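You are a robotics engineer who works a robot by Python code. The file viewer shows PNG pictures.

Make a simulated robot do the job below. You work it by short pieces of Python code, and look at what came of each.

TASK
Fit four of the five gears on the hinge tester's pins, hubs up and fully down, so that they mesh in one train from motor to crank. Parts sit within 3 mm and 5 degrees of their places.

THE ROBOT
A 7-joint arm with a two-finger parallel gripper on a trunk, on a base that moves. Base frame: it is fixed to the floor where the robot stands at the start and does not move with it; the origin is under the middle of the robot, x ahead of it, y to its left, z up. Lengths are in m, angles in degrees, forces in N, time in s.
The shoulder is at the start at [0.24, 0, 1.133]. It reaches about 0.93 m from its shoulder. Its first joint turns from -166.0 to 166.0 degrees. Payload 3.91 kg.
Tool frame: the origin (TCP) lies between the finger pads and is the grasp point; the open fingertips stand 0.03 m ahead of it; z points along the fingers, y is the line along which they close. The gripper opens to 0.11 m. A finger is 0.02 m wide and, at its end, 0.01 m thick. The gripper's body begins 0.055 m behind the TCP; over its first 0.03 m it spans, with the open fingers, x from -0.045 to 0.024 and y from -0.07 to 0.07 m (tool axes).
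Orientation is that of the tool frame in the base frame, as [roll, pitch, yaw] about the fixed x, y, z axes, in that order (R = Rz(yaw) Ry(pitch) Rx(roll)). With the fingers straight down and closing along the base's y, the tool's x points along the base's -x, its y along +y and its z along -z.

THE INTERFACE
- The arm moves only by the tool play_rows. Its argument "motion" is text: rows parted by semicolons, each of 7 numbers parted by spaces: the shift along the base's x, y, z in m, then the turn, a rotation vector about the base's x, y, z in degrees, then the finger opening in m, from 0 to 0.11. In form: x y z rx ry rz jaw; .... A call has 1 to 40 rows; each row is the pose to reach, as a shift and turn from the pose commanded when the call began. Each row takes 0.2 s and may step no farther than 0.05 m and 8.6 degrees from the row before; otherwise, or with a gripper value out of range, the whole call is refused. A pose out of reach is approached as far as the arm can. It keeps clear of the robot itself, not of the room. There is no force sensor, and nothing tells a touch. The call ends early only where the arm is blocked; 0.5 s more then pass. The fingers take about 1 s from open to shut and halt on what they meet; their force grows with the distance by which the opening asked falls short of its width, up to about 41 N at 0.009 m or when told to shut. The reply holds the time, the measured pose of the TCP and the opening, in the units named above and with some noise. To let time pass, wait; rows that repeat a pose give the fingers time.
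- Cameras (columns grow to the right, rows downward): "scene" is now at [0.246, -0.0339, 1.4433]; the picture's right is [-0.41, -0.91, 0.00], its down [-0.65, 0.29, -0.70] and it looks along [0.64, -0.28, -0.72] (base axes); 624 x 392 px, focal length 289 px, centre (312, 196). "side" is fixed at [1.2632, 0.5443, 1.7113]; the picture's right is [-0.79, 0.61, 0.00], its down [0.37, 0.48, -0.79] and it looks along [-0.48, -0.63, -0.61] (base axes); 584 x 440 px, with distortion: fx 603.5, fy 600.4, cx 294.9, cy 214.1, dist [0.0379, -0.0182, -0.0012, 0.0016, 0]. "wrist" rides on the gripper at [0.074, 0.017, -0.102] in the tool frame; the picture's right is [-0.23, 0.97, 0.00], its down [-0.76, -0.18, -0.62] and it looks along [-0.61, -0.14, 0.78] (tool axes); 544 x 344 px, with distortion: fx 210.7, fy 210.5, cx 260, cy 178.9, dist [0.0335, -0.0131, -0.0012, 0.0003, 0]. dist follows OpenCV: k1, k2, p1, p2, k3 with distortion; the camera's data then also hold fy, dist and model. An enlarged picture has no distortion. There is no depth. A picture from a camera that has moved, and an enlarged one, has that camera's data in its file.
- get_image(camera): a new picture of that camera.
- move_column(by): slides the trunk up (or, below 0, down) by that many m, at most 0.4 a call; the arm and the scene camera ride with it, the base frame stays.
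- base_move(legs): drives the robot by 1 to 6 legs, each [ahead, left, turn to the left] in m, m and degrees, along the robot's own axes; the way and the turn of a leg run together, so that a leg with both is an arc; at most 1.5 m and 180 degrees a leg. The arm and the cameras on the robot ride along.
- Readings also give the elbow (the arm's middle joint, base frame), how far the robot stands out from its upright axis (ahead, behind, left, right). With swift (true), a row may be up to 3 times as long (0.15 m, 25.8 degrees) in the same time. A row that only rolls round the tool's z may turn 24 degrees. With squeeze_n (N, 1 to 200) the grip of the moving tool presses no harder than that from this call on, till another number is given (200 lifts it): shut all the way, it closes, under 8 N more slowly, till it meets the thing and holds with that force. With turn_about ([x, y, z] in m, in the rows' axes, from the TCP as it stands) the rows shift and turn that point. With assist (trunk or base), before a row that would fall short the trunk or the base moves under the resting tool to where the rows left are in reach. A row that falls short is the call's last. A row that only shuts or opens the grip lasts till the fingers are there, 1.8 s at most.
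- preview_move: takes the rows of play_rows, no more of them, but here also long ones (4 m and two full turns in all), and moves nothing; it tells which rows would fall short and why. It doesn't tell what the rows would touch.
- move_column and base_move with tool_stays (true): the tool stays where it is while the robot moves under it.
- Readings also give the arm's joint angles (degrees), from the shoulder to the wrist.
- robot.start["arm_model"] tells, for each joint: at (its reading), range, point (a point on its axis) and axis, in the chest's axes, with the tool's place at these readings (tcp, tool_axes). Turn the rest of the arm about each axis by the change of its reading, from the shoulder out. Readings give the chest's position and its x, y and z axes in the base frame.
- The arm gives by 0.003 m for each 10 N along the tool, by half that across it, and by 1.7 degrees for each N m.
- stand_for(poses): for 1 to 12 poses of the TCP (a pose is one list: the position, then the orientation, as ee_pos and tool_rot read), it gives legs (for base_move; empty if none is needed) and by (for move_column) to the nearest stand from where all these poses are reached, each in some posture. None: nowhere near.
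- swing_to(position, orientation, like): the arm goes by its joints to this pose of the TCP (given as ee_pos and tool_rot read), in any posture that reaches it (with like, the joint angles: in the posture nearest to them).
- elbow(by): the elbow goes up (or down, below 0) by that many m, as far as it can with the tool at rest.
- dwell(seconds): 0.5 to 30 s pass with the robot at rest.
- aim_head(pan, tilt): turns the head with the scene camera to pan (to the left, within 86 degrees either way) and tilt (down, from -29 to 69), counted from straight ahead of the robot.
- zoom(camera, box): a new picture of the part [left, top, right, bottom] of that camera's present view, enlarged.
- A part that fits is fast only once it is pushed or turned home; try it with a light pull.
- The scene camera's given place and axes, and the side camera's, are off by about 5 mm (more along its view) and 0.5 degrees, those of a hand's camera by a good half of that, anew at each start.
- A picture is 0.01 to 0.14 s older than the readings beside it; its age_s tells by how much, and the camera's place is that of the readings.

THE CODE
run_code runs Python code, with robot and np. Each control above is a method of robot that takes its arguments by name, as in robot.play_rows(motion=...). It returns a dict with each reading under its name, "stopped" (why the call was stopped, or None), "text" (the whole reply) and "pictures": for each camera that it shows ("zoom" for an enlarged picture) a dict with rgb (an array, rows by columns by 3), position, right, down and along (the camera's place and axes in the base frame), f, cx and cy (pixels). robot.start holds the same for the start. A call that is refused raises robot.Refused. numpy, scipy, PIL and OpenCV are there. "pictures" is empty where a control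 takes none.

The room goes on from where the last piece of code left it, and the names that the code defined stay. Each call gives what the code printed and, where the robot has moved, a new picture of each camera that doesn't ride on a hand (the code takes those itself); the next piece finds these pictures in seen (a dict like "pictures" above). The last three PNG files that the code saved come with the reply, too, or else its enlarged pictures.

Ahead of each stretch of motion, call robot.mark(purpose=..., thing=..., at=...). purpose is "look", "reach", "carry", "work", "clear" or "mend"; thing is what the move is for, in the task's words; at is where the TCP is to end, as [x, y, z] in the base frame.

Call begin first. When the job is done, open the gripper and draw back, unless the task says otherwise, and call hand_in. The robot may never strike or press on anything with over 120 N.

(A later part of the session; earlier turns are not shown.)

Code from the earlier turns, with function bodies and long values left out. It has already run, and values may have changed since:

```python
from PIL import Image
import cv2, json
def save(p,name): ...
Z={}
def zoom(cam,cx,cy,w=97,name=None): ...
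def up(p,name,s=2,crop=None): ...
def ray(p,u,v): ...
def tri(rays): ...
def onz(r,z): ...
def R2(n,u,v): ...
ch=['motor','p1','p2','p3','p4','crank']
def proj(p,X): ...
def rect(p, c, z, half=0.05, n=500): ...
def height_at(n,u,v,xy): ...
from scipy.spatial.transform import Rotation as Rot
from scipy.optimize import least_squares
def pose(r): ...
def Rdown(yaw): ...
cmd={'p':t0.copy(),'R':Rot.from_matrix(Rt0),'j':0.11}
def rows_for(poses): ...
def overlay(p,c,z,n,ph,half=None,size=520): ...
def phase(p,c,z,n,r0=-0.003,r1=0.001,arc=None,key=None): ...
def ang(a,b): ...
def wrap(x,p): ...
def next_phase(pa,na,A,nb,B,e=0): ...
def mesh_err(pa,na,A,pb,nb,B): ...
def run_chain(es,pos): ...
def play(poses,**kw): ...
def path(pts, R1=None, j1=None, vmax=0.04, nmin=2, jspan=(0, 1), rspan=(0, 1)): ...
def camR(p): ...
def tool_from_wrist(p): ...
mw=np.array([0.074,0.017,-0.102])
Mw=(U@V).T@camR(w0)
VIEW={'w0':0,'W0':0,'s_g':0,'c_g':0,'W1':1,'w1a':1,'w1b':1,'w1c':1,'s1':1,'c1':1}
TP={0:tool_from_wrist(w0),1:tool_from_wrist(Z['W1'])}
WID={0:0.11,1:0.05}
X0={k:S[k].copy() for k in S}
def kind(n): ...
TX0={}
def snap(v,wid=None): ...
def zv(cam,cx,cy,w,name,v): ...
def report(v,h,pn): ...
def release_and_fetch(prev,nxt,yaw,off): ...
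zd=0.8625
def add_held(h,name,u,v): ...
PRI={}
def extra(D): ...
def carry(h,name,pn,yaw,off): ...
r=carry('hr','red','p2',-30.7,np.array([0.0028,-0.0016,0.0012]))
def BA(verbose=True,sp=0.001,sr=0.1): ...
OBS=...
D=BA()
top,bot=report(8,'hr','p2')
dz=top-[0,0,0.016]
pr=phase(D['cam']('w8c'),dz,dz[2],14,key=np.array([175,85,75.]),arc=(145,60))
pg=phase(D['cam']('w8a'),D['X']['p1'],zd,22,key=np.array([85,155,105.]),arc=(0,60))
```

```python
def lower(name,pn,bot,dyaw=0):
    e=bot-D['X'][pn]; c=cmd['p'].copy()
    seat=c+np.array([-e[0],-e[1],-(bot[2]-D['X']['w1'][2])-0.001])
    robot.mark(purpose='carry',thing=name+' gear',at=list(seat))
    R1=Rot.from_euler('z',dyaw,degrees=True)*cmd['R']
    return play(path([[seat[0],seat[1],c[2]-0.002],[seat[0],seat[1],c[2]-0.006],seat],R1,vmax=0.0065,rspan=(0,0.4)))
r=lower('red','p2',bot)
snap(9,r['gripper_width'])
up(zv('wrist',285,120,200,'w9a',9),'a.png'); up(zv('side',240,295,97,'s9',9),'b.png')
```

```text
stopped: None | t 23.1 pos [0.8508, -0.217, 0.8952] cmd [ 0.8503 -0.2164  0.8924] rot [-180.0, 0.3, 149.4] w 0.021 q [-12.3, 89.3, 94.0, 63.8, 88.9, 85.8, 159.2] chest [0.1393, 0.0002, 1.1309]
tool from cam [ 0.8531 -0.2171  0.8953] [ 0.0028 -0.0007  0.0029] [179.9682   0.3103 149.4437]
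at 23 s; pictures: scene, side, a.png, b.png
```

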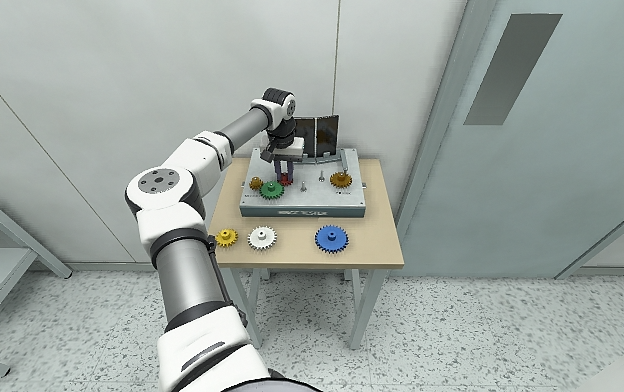

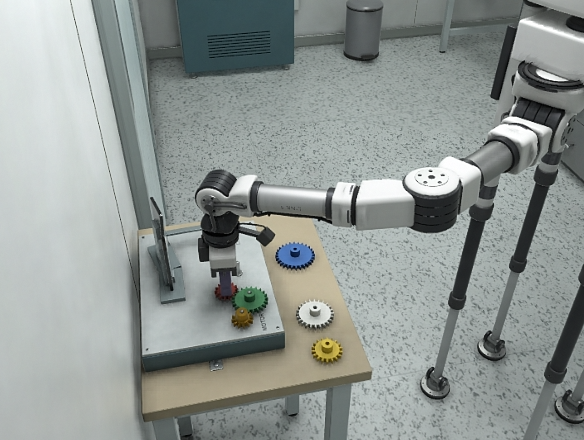

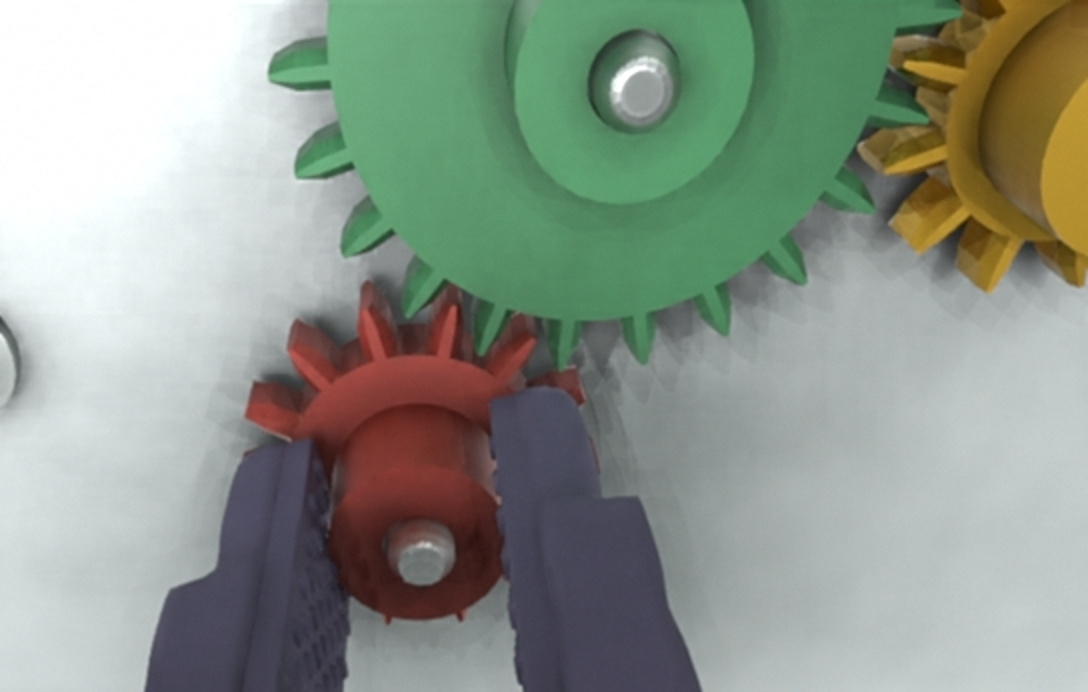

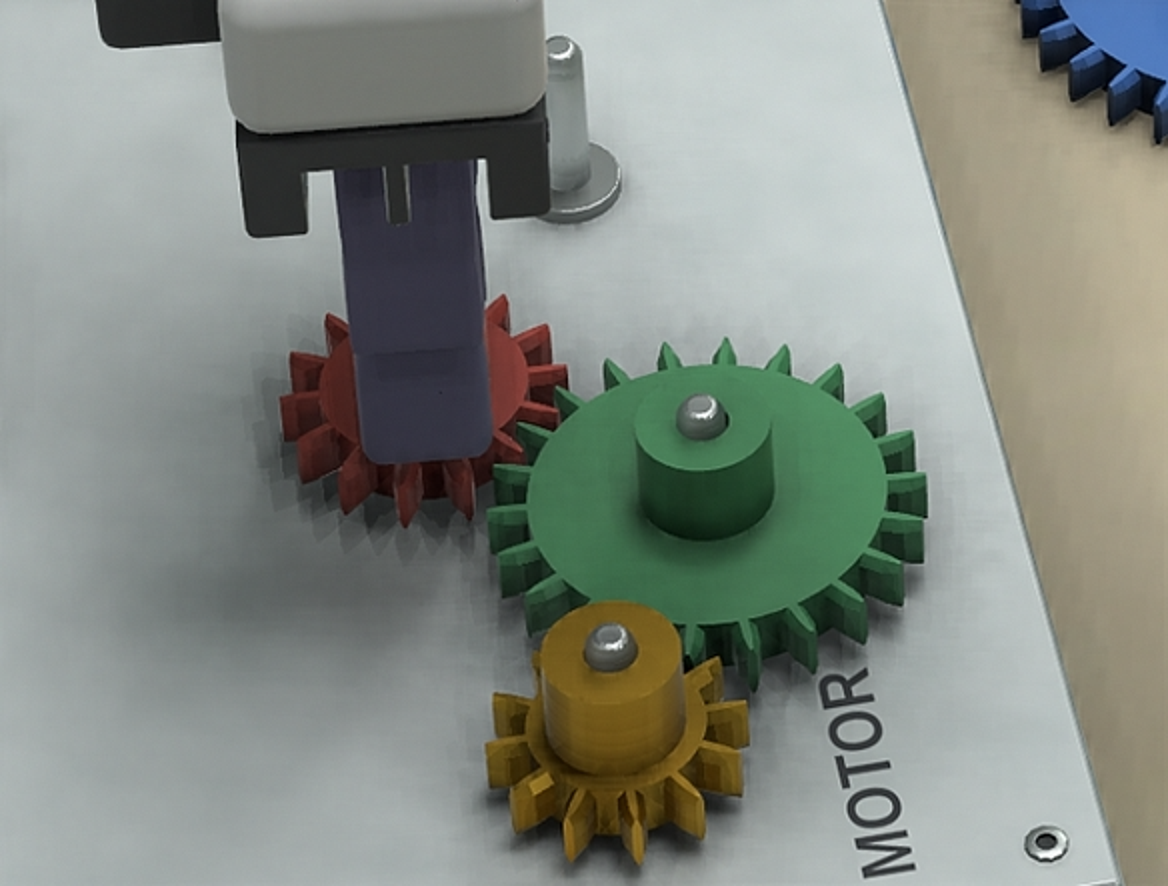

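```python
r=release_and_fetch('red','blue',-30.7,np.array([0.0014,-0.001,0.0015]))
snap(10,0.042)
up(zv('wrist',260,135,200,'w10a',10),'a.png'); up(zv('side',240,295,97,'s10',10),'b.png')
```

```text
stopped: None | t 24.0 pos [0.8514, -0.217, 0.8939] cmd [ 0.8503 -0.2164  0.8924] rot [-179.9, -0.3, 149.4] w 0.036 q [-12.0, 89.2, 94.1, 63.1, 88.7, 86.2, 159.5] chest [0.1393, 0.0002, 1.1308]
[[ 0.8503 -0.2164  0.8966]
 [ 0.8496 -0.2165  0.909 ]
 [ 0.8446 -0.2177  0.9281]
 [ 0.8247 -0.2225  0.9441]
 [ 0.7945 -0.2297  0.9507]
 [ 0.7601 -0.2379  0.953 ]
 [ 0.7239 -0.2466  0.9522]
 [ 0.6879 -0.2552  0.9474]
 [ 0.6571 -0.2626  0.9327]
 [ 0.6449 -0.2655  0.9041]
 [ 0.6427 -0.266   0.8777]
 [ 0.6423 -0.2661  0.8577]
 [ 0.6423 -0.2661  0.8453]
 [ 0.6423 -0.2661  0.8411]]
stopped: None | t 27.1 pos [0.6435, -0.2662, 0.8434] cmd [ 0.6423 -0.2661  0.8411] rot [179.9, -0.3, 149.4] w 0.0419 q [-19.2, 87.3, 100.1, 105.6, 95.2, 81.2, 123.6] chest [0.1393, 0.0002, 1.13]
tool from cam [ 0.6442 -0.2677  0.8419] [ 0.0019 -0.0015  0.0008] [179.8123  -0.3142 149.3719]
at 27 s; pictures: scene, side, a.png, b.png
```

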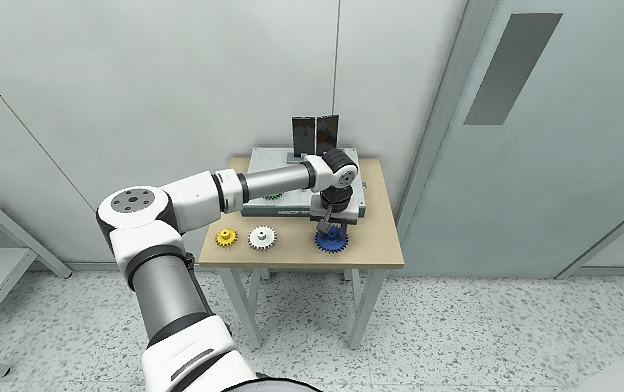

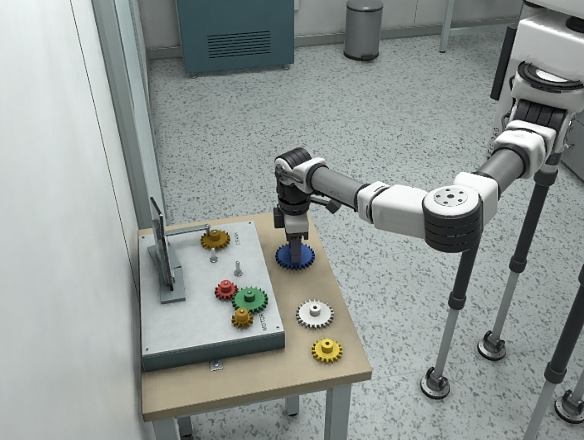

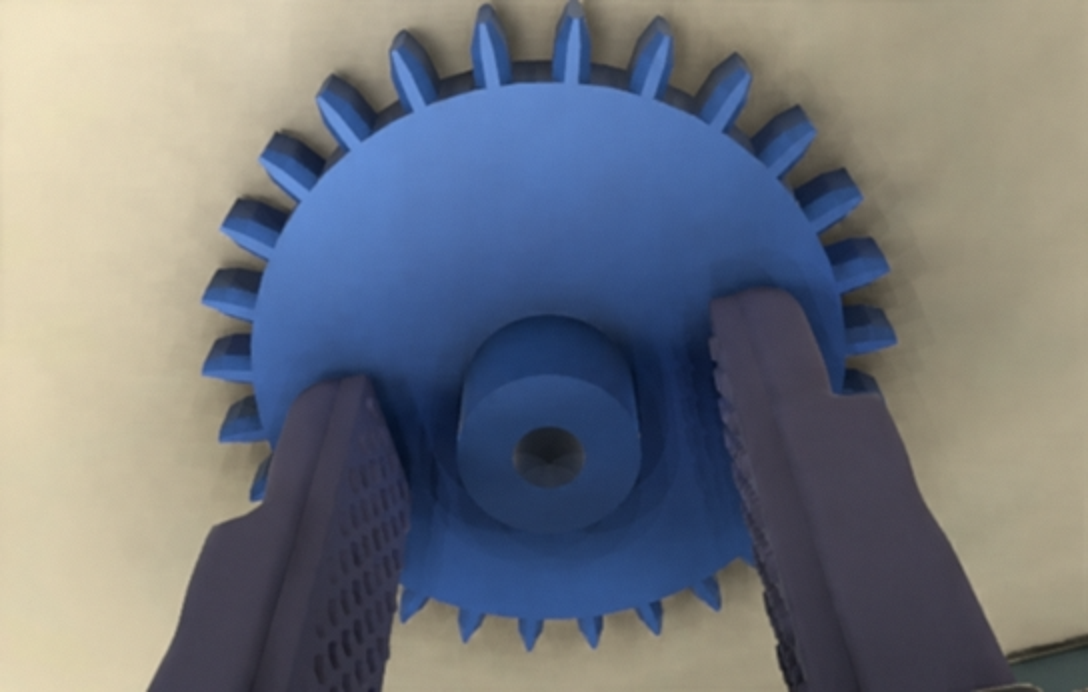

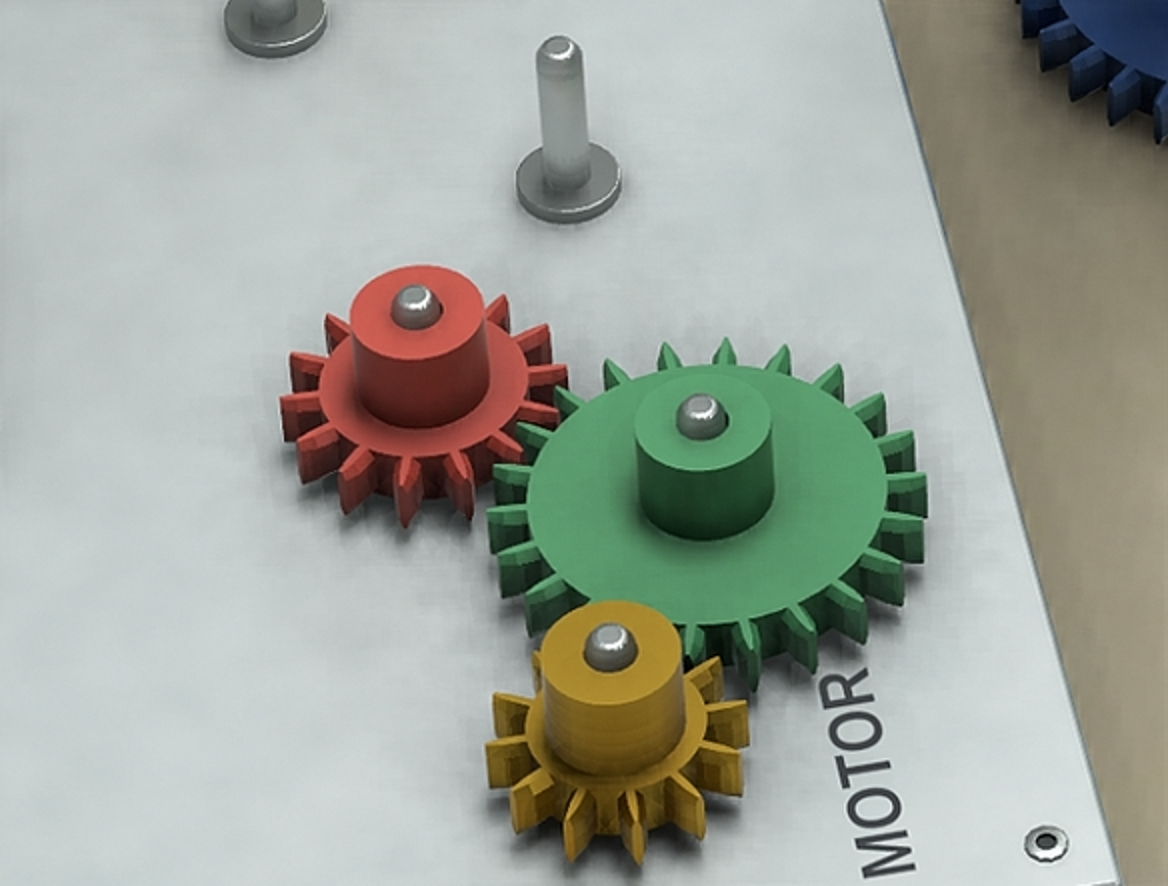

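```python
OBS+=[('blue','w10a',548,457,1.5),('F-+','w10a',364,375,2),('F++','w10a',711,299,2),('p2','w9a',423,569,1.5),('p1','w9a',642,93,1.5),('hrd','s9',424,384,2.5)]
robot.mark(purpose='reach',thing='blue gear',at=list(cmd['p']))
r=play([(cmd['p'],cmd['R'],0.0)])
snap(11,r['gripper_width'])
up(zv('wrist',260,135,200,'w11a',11),'a.png')
D=BA(False); t,R=D['tool'](10); print('blue in tool',R.T@(D['X']['blue']-t),t-cmd['p'])
cs=D['cam']('s10')
pr=phase(cs,D['X']['p2'],zd,14,key=np.array([185,85,75.]),arc=(40,70)); B=D['X']['blue']
pb=phase(D['cam']('w11a'),B,B[2]-0.016,28,key=np.array([85,130,200.]),arc=(145,60))
want=next_phase(pr,14,D['X']['p2'],28,D['X']['p3']); print(pr,pb,want,wrap(want-pb,360/28))
wy=next_phase(want,28,D['X']['p3'],18,D['X']['p4']); print('yellow',wy,'crank',next_phase(wy,18,D['X']['p4'],20,D['X']['crank']))
Image.fromarray(np.hstack([overlay(cs,D['X']['p2'],zd,14,pr),overlay(D['cam']('w11a'),B,B[2]-0.016,28,pb)])).save('b.png')
```

```text
stopped: None | t 28.7 pos [0.6442, -0.2661, 0.8407] cmd [ 0.6423 -0.2661  0.8411] rot [180.0, -0.3, 149.4] w 0.0209 q [-19.2, 87.3, 100.1, 105.4, 95.2, 81.2, 123.7] chest [0.1393, 0.0002, 1.13]
tool from cam [ 0.6453 -0.2687  0.8414] [ 0.003  -0.0025  0.0003] [179.9876  -0.3033 149.4277]
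cost 39.9 325
blue in tool [ 0.0009 -0.0003  0.016 ] [ 0.0023 -0.0013  0.0009]
24.75226942805457 4.663635561071269 8.44003884415751 3.776403283086241
yellow 5.772334774437013 crank 0.7218383038989202
at 29 s; pictures: scene, side, a.png, b.png
```

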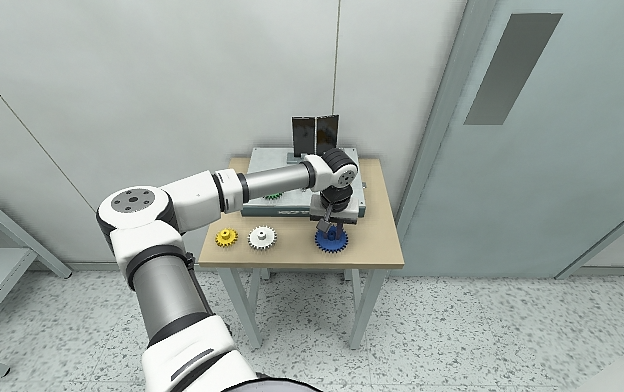

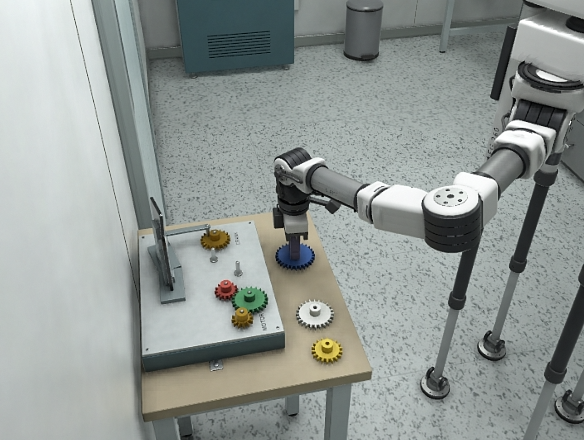

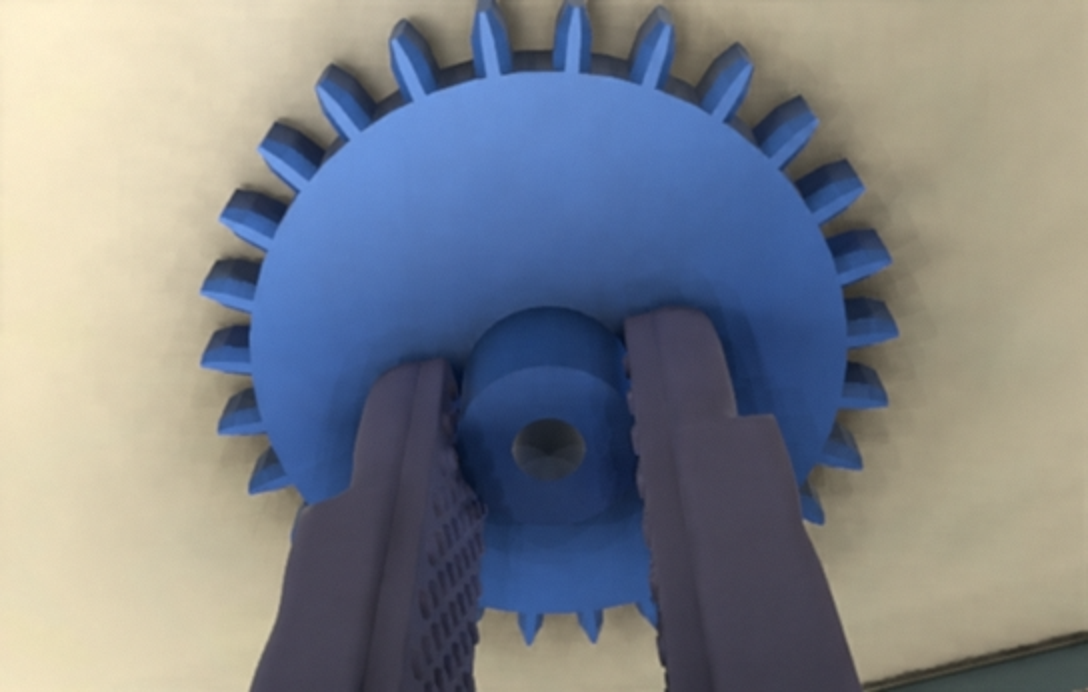

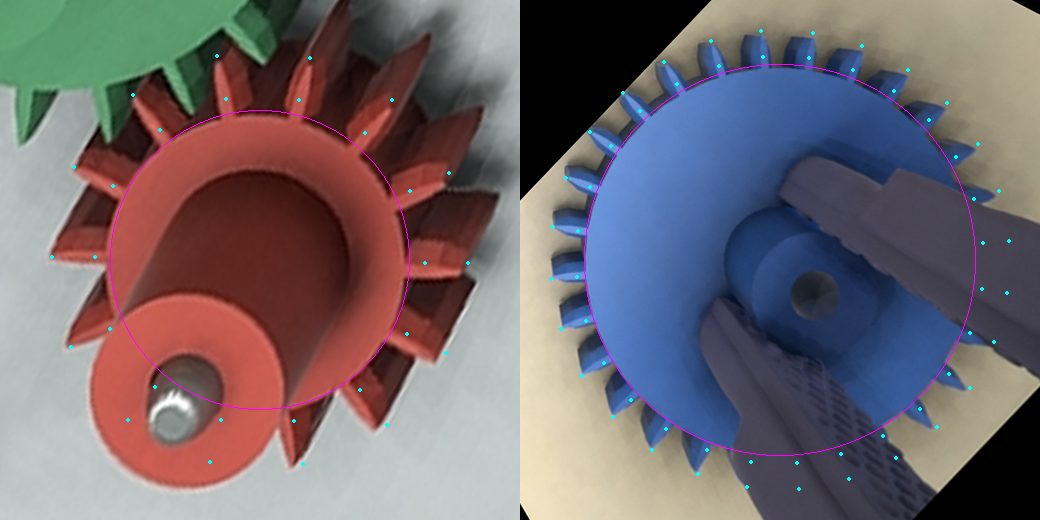

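```python
add_held('hb','w11a',548,449); PRI['hb']=0.0155
OBS+=[('blue','w11a',548,449,3)]
D=BA(False); print(D['TX']['hb'])
r=carry('hb','blue','p3',-26.3,np.array([0.0027,-0.0013,0.0014]))
snap(12,r['gripper_width']); up(Z['W12'],'a.png')
up(zv('side',235,268,110,'s12',12),'b.png'); up(zv('scene',300,182,104,'c12',12),'c.png')
```

```text
cost 40.0 333
[0.0022 0.     0.0155]
[[ 0.6423 -0.2661  0.8466]
 [ 0.6425 -0.2661  0.8626]
 [ 0.6436 -0.266   0.8878]
 [ 0.6482 -0.2657  0.9199]
 [ 0.6674 -0.2642  0.9504]
 [ 0.7038 -0.2615  0.962 ]
 [ 0.7406 -0.2587  0.9638]
 [ 0.7729 -0.2563  0.9612]
 [ 0.7954 -0.2546  0.9513]
 [ 0.8009 -0.2542  0.9365]
 [ 0.8011 -0.2541  0.9311]]
stopped: None | t 31.2 pos [0.8025, -0.2545, 0.9315] cmd [ 0.8011 -0.2541  0.9311] rot [179.9, -0.2, 153.7] w 0.0209 q [-12.5, 92.4, 92.1, 73.9, 87.1, 88.7, 145.1] chest [0.1396, -0.0004, 1.1303]
tool from cam [ 0.803  -0.2549  0.9318] [ 0.0019 -0.0007  0.0007] [179.9051  -0.1572 153.5791]
at 31 s; pictures: scene, side, a.png, b.png, c.png
```

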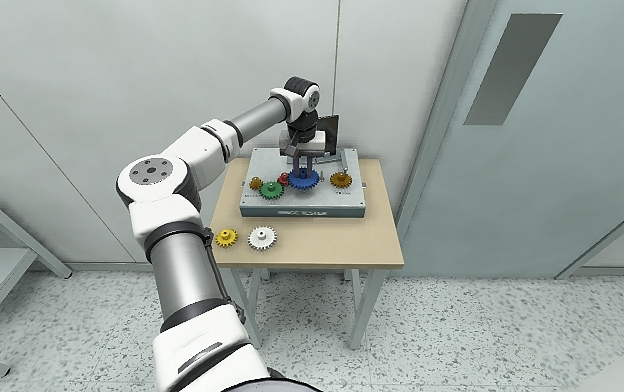

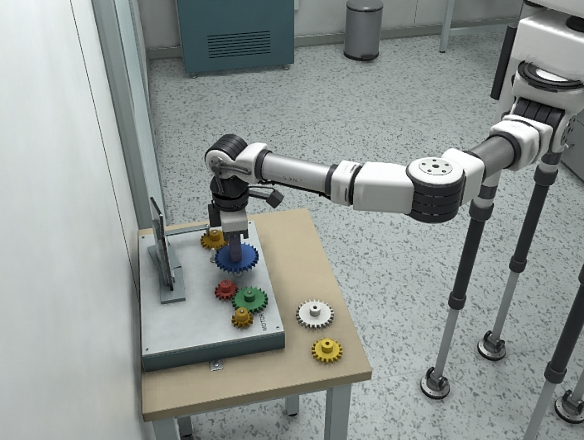

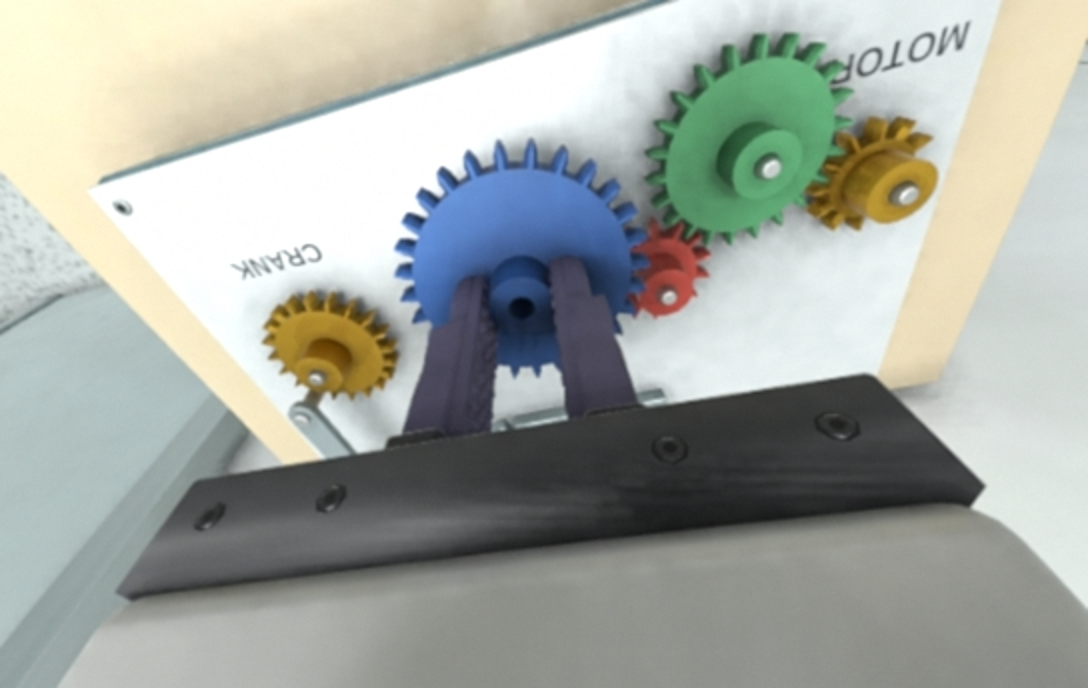

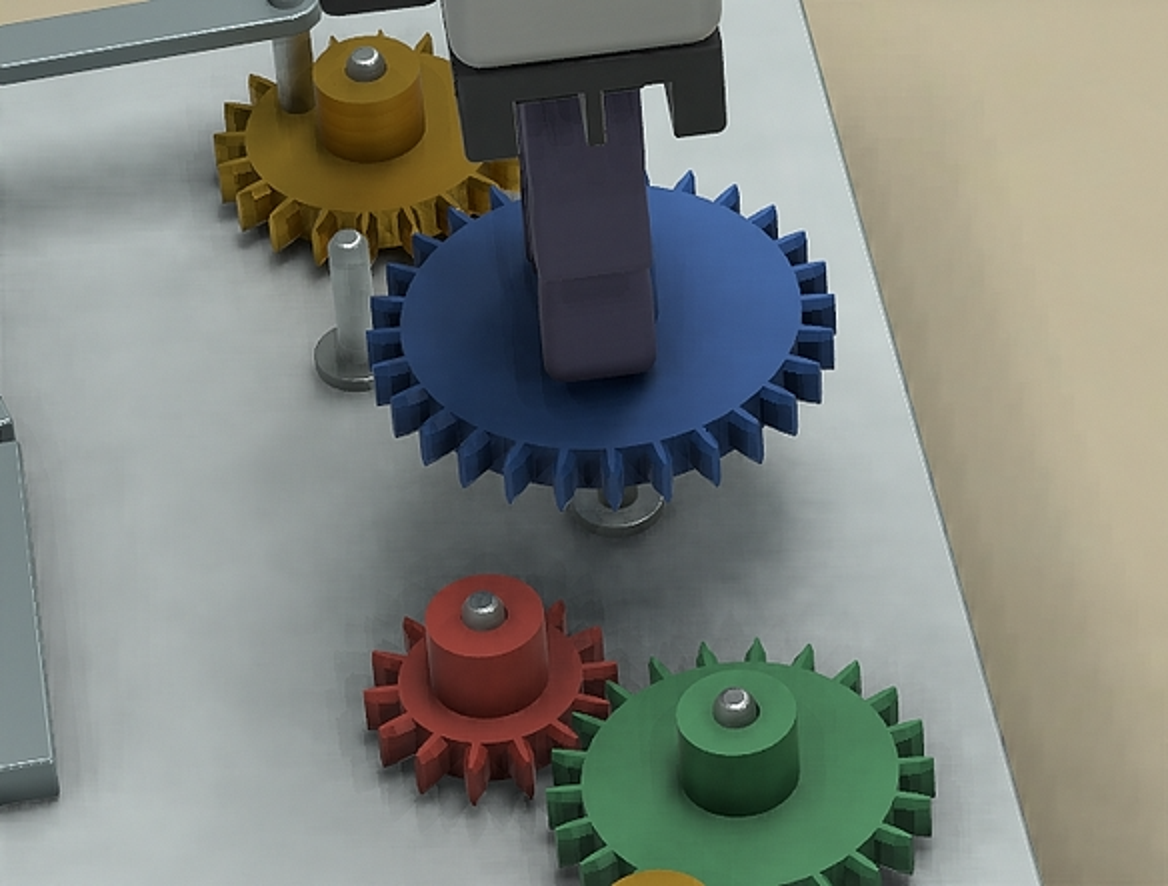

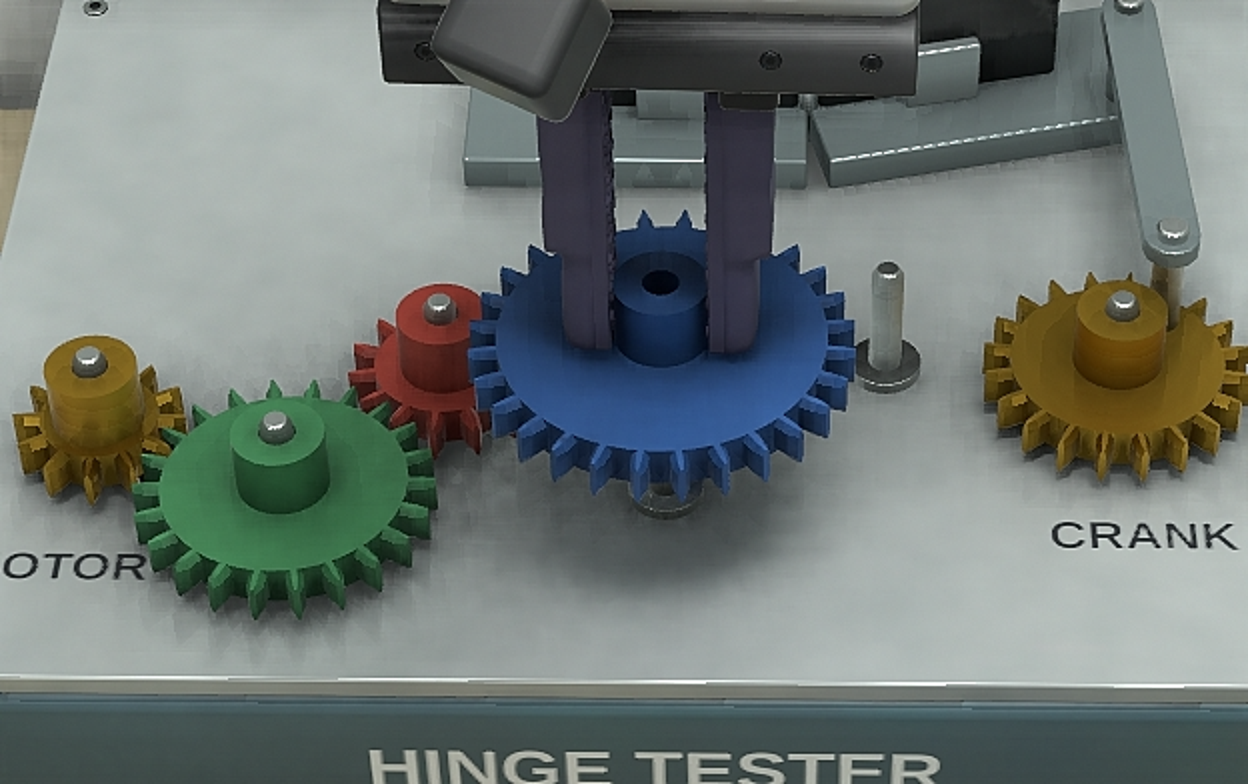

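```python
up(zv('wrist',415,90,130,'w12a',12),'a.png'); up(zv('wrist',115,150,170,'w12b',12),'b.png'); up(zv('wrist',295,125,170,'w12c',12),'c.png')
```

```text
at 31 s; pictures: a.png, b.png, c.png
```

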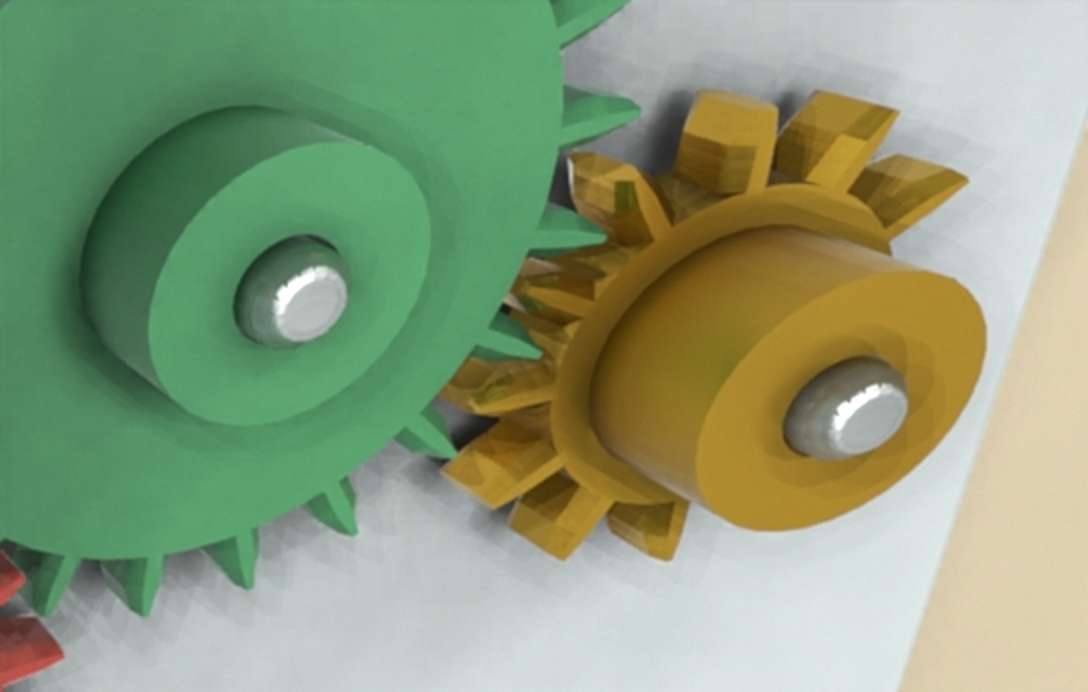

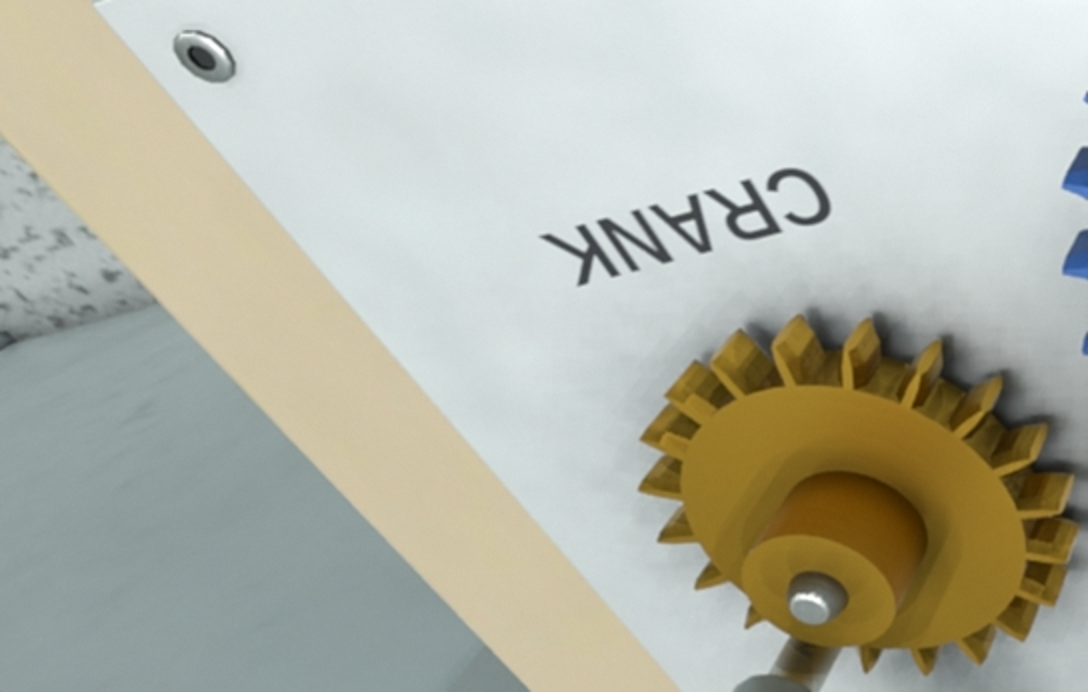

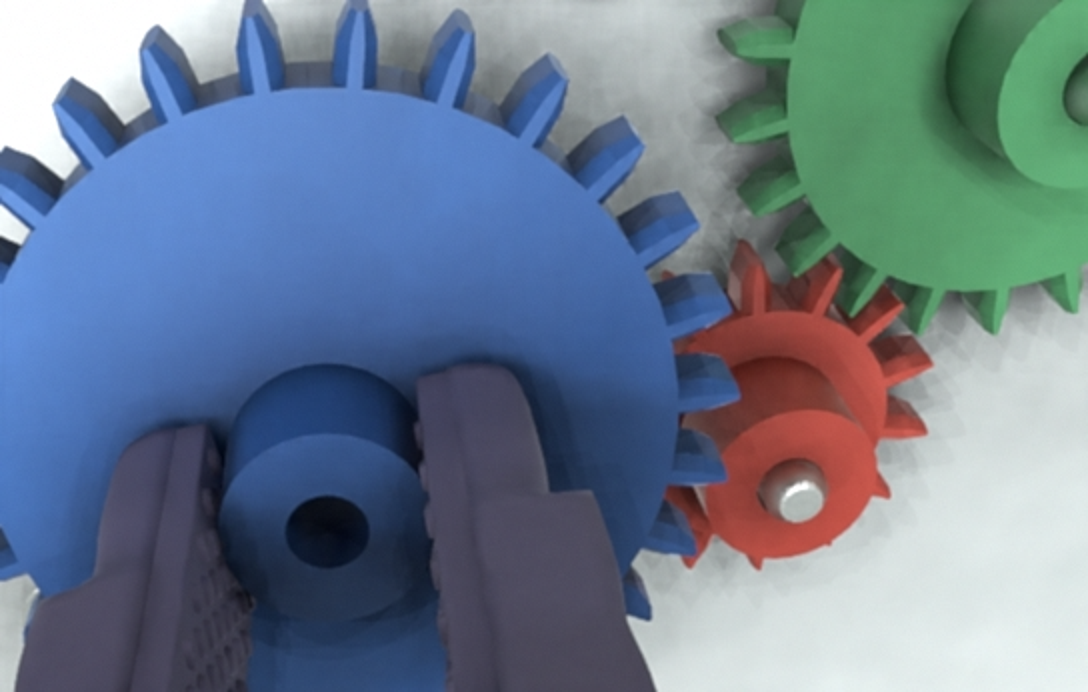

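```python
OBS+=[('p1','w12a',313,306,1.5),('motor','w12a',871,422,1.5),('crank','w12b',809,608,1.5),('sf','w12b',202,57,2),('p2','w12c',801,503,1.5),('hb','w12c',328,532,1.5),
('hb','c12',659,282,1.5),('motor','c12',88,355,1.5),('p1','c12',275,419,1.5),('p2','c12',439,301,1.5),('p4','c12',887,268,1.5),('crank','c12',1123,298,1.5),('R0','c12',871,63,1.5),('R1','c12',770,60,1.5),('hbd','s12',601,314,2.5)]
D=BA(); top,bot=report(12,'hb','p3'); print('off',D['tool'](12)[0]-cmd['p'])
dz=top-[0,0,0.016]
pb=phase(D['cam']('w12c'),dz,dz[2],28,key=np.array([95,135,205.]),arc=(130,50))
pr=phase(D['cam']('w12c'),D['X']['p2'],zd,14,key=np.array([195,90,80.]),arc=(110,60)); print(pr,pb,mesh_err(pr,14,D['X']['p2'],pb,28,D['X']['p3']))
Image.fromarray(np.hstack([overlay(D['cam']('w12c'),D['X']['p2'],zd,14,pr),overlay(D['cam']('w12c'),dz,dz[2],28,pb),overlay(D['cam']('s12'),dz,dz[2],28,pb)])).save('b.png')
```

```text
cost 43.6 363
motor [ 0.8694 -0.1356  0.8831]
p1 [ 0.8302 -0.1686  0.8831]
p2 [ 0.8535 -0.2178  0.8831]
p3 [ 0.8017 -0.2544  0.8831]
p4 [ 0.8199 -0.3211  0.8831]
crank [ 0.7872 -0.3681  0.8831]
w1 [ 0.8303 -0.1686  0.8528]
blue [ 0.6436 -0.2671  0.8262]
yellow [ 0.7604 -0.0137  0.8263]
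[np.float64(51.23), np.float64(54.34), np.float64(63.37), np.float64(69.11), np.float64(57.26)]
hg [-0.0006 -0.0001  0.0167]
hgd [-0.0005 -0.      0.0329]
hr [-0.0007  0.      0.0165]
hrd [-0.0007  0.0001  0.0327]
hb [0.0019 0.0001 0.0157]
hbd [0.0019 0.0001 0.0318]
bore top [ 0.8021 -0.2542  0.9172] bottom [ 0.802  -0.2541  0.8912] pin [ 0.8017 -0.2544  0.8831] err(mm) [0.2708 0.2931 8.028 ] tilt [179.9245  -0.1509 153.66  ]
off [ 0.0026 -0.001   0.0018]
24.9229860478653 7.864673736420209 0.03733250214764361
at 31 s; pictures: b.png
```

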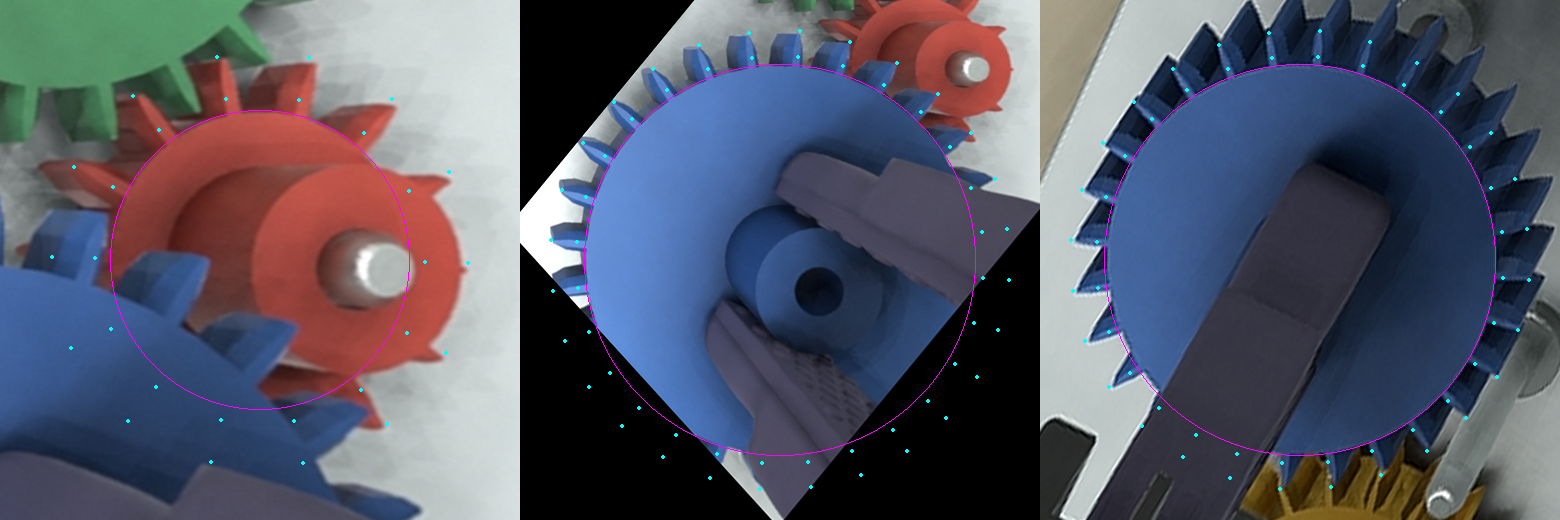

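```python
r=lower('blue','p3',bot,0.5)
snap(13,r['gripper_width'])
up(zv('wrist',295,140,220,'w13a',13),'a.png'); up(zv('side',235,275,110,'s13',13),'b.png')
```

```text
stopped: None | t 33.3 pos [0.8014, -0.2553, 0.8951] cmd [ 0.8009 -0.2544  0.8917] rot [179.9, 0.1, 154.3] w 0.0209 q [-12.4, 89.6, 94.3, 73.7, 89.2, 85.8, 144.5] chest [0.1395, -0.0003, 1.1304]
tool from cam [ 0.8035 -0.2549  0.8956] [ 0.0026 -0.0005  0.0039] [179.9093   0.0281 154.1783]
at 33 s; pictures: scene, side, a.png, b.png
```

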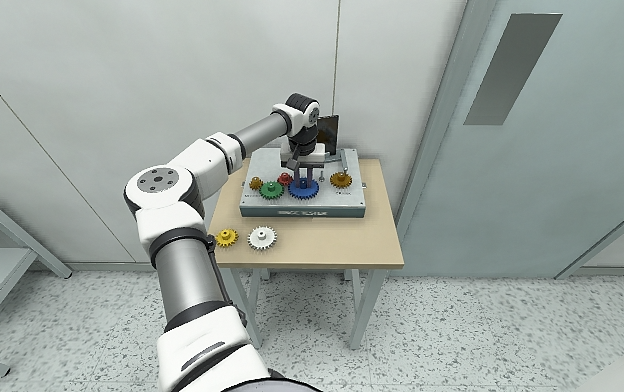

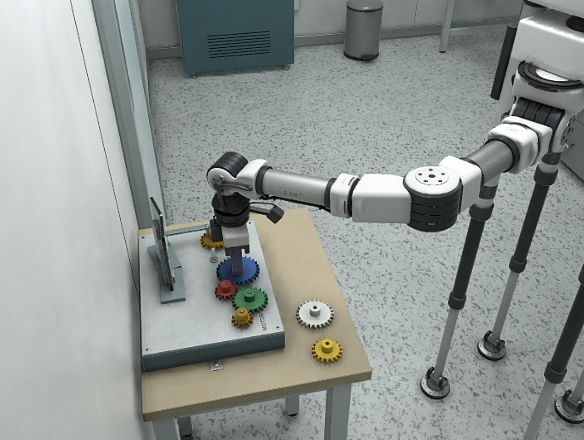

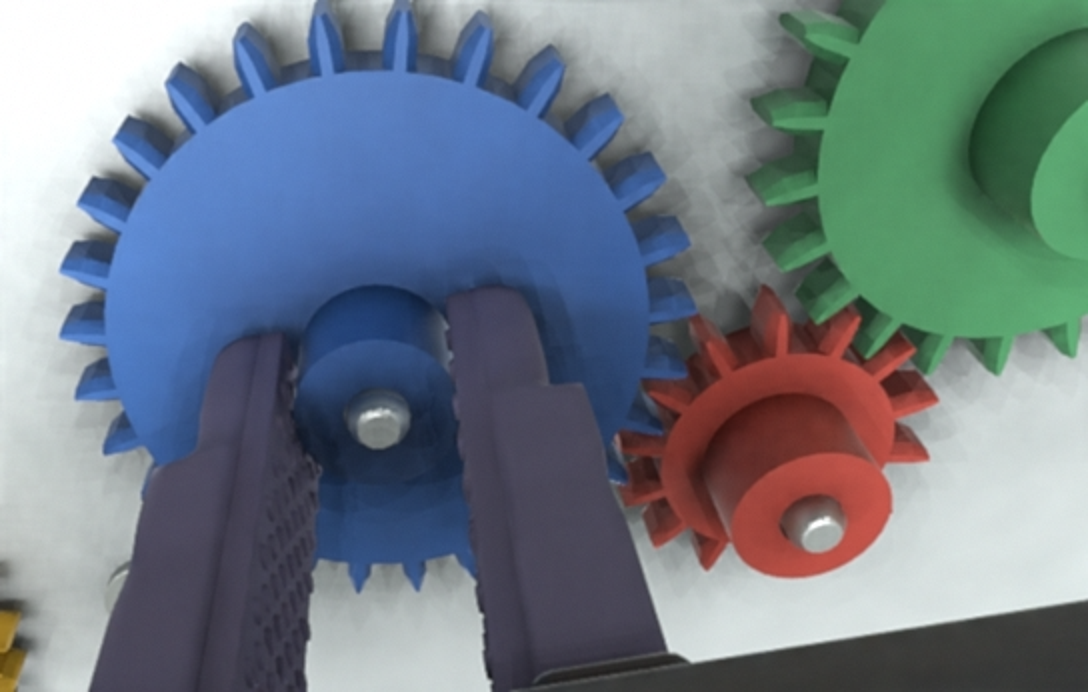

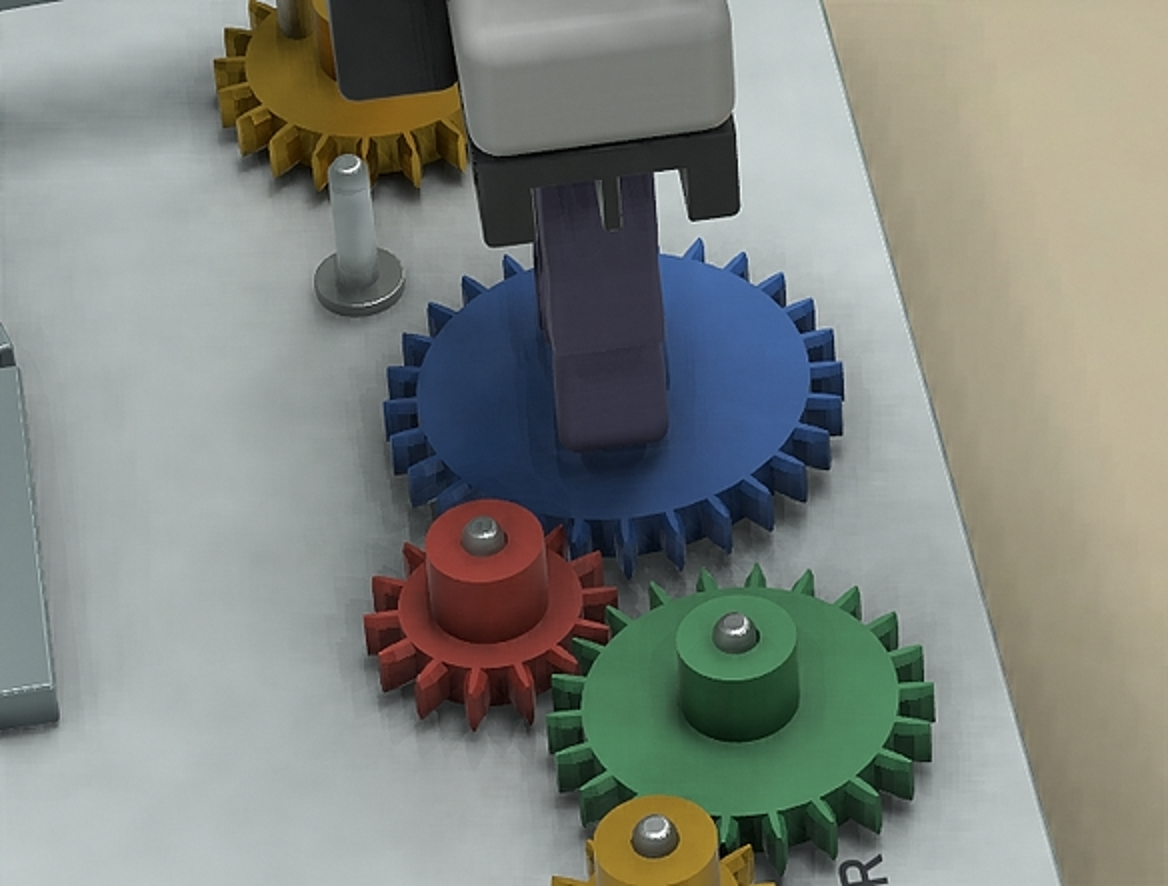

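```python
Y=D['X']['yellow']
print(robot.preview_move(motion=rows_for([([0.80,-0.254,0.955],Rdown(-26),0.04),([Y[0],Y[1],0.955],Rdown(-20),0.04),([Y[0],Y[1],0.841],Rdown(-20),0.04),([Y[0],Y[1],0.96],Rdown(-20),0.04),([0.818,-0.32,0.96],Rdown(-26),0.04),([0.818,-0.32,0.89],Rdown(-26),0.04)]))['text'])
r=release_and_fetch('blue','yellow',-20,np.array([0.002,-0.001,0.0015]))
snap(14,0.042)
up(zv('wrist',260,135,170,'w14a',14),'a.png'); up(zv('side',232,268,110,'s14',14),'b.png')
```

```text
every row is in reach
stopped: None | t 34.1 pos [0.803, -0.2544, 0.8941] cmd [ 0.8009 -0.2544  0.8917] rot [179.9, 0.1, 154.3] w 0.036 q [-12.4, 89.5, 94.4, 73.7, 89.3, 85.7, 144.5] chest [0.1395, -0.0004, 1.1303]
[[ 0.8009 -0.2544  0.8957]
 [ 0.8008 -0.2538  0.9075]
 [ 0.8    -0.2492  0.9259]
 [ 0.7967 -0.2305  0.9421]
 [ 0.7915 -0.201   0.9493]
 [ 0.7855 -0.1668  0.9524]
 [ 0.779  -0.1301  0.9531]
 [ 0.7724 -0.0925  0.9512]
 [ 0.7661 -0.0562  0.9457]
 [ 0.7607 -0.026   0.9302]
 [ 0.7588 -0.0151  0.9019]
 [ 0.7585 -0.0131  0.8764]
 [ 0.7584 -0.0128  0.8573]
 [ 0.7584 -0.0127  0.8456]
 [ 0.7584 -0.0127  0.8416]]
stopped: None | t 37.6 pos [0.7613, -0.0134, 0.8428] cmd [ 0.7584 -0.0127  0.8416] rot [-180.0, -0.1, 160.0] w 0.0419 q [-47.4, 86.2, 99.2, 97.6, 94.9, 81.4, 149.1] chest [0.1399, -0.0, 1.1332]
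tool from cam [ 0.7596 -0.0148  0.8423] [ 0.0011 -0.002   0.0008] [-179.9204   -0.1504  160.0617]
at 38 s; pictures: scene, side, a.png, b.png
```

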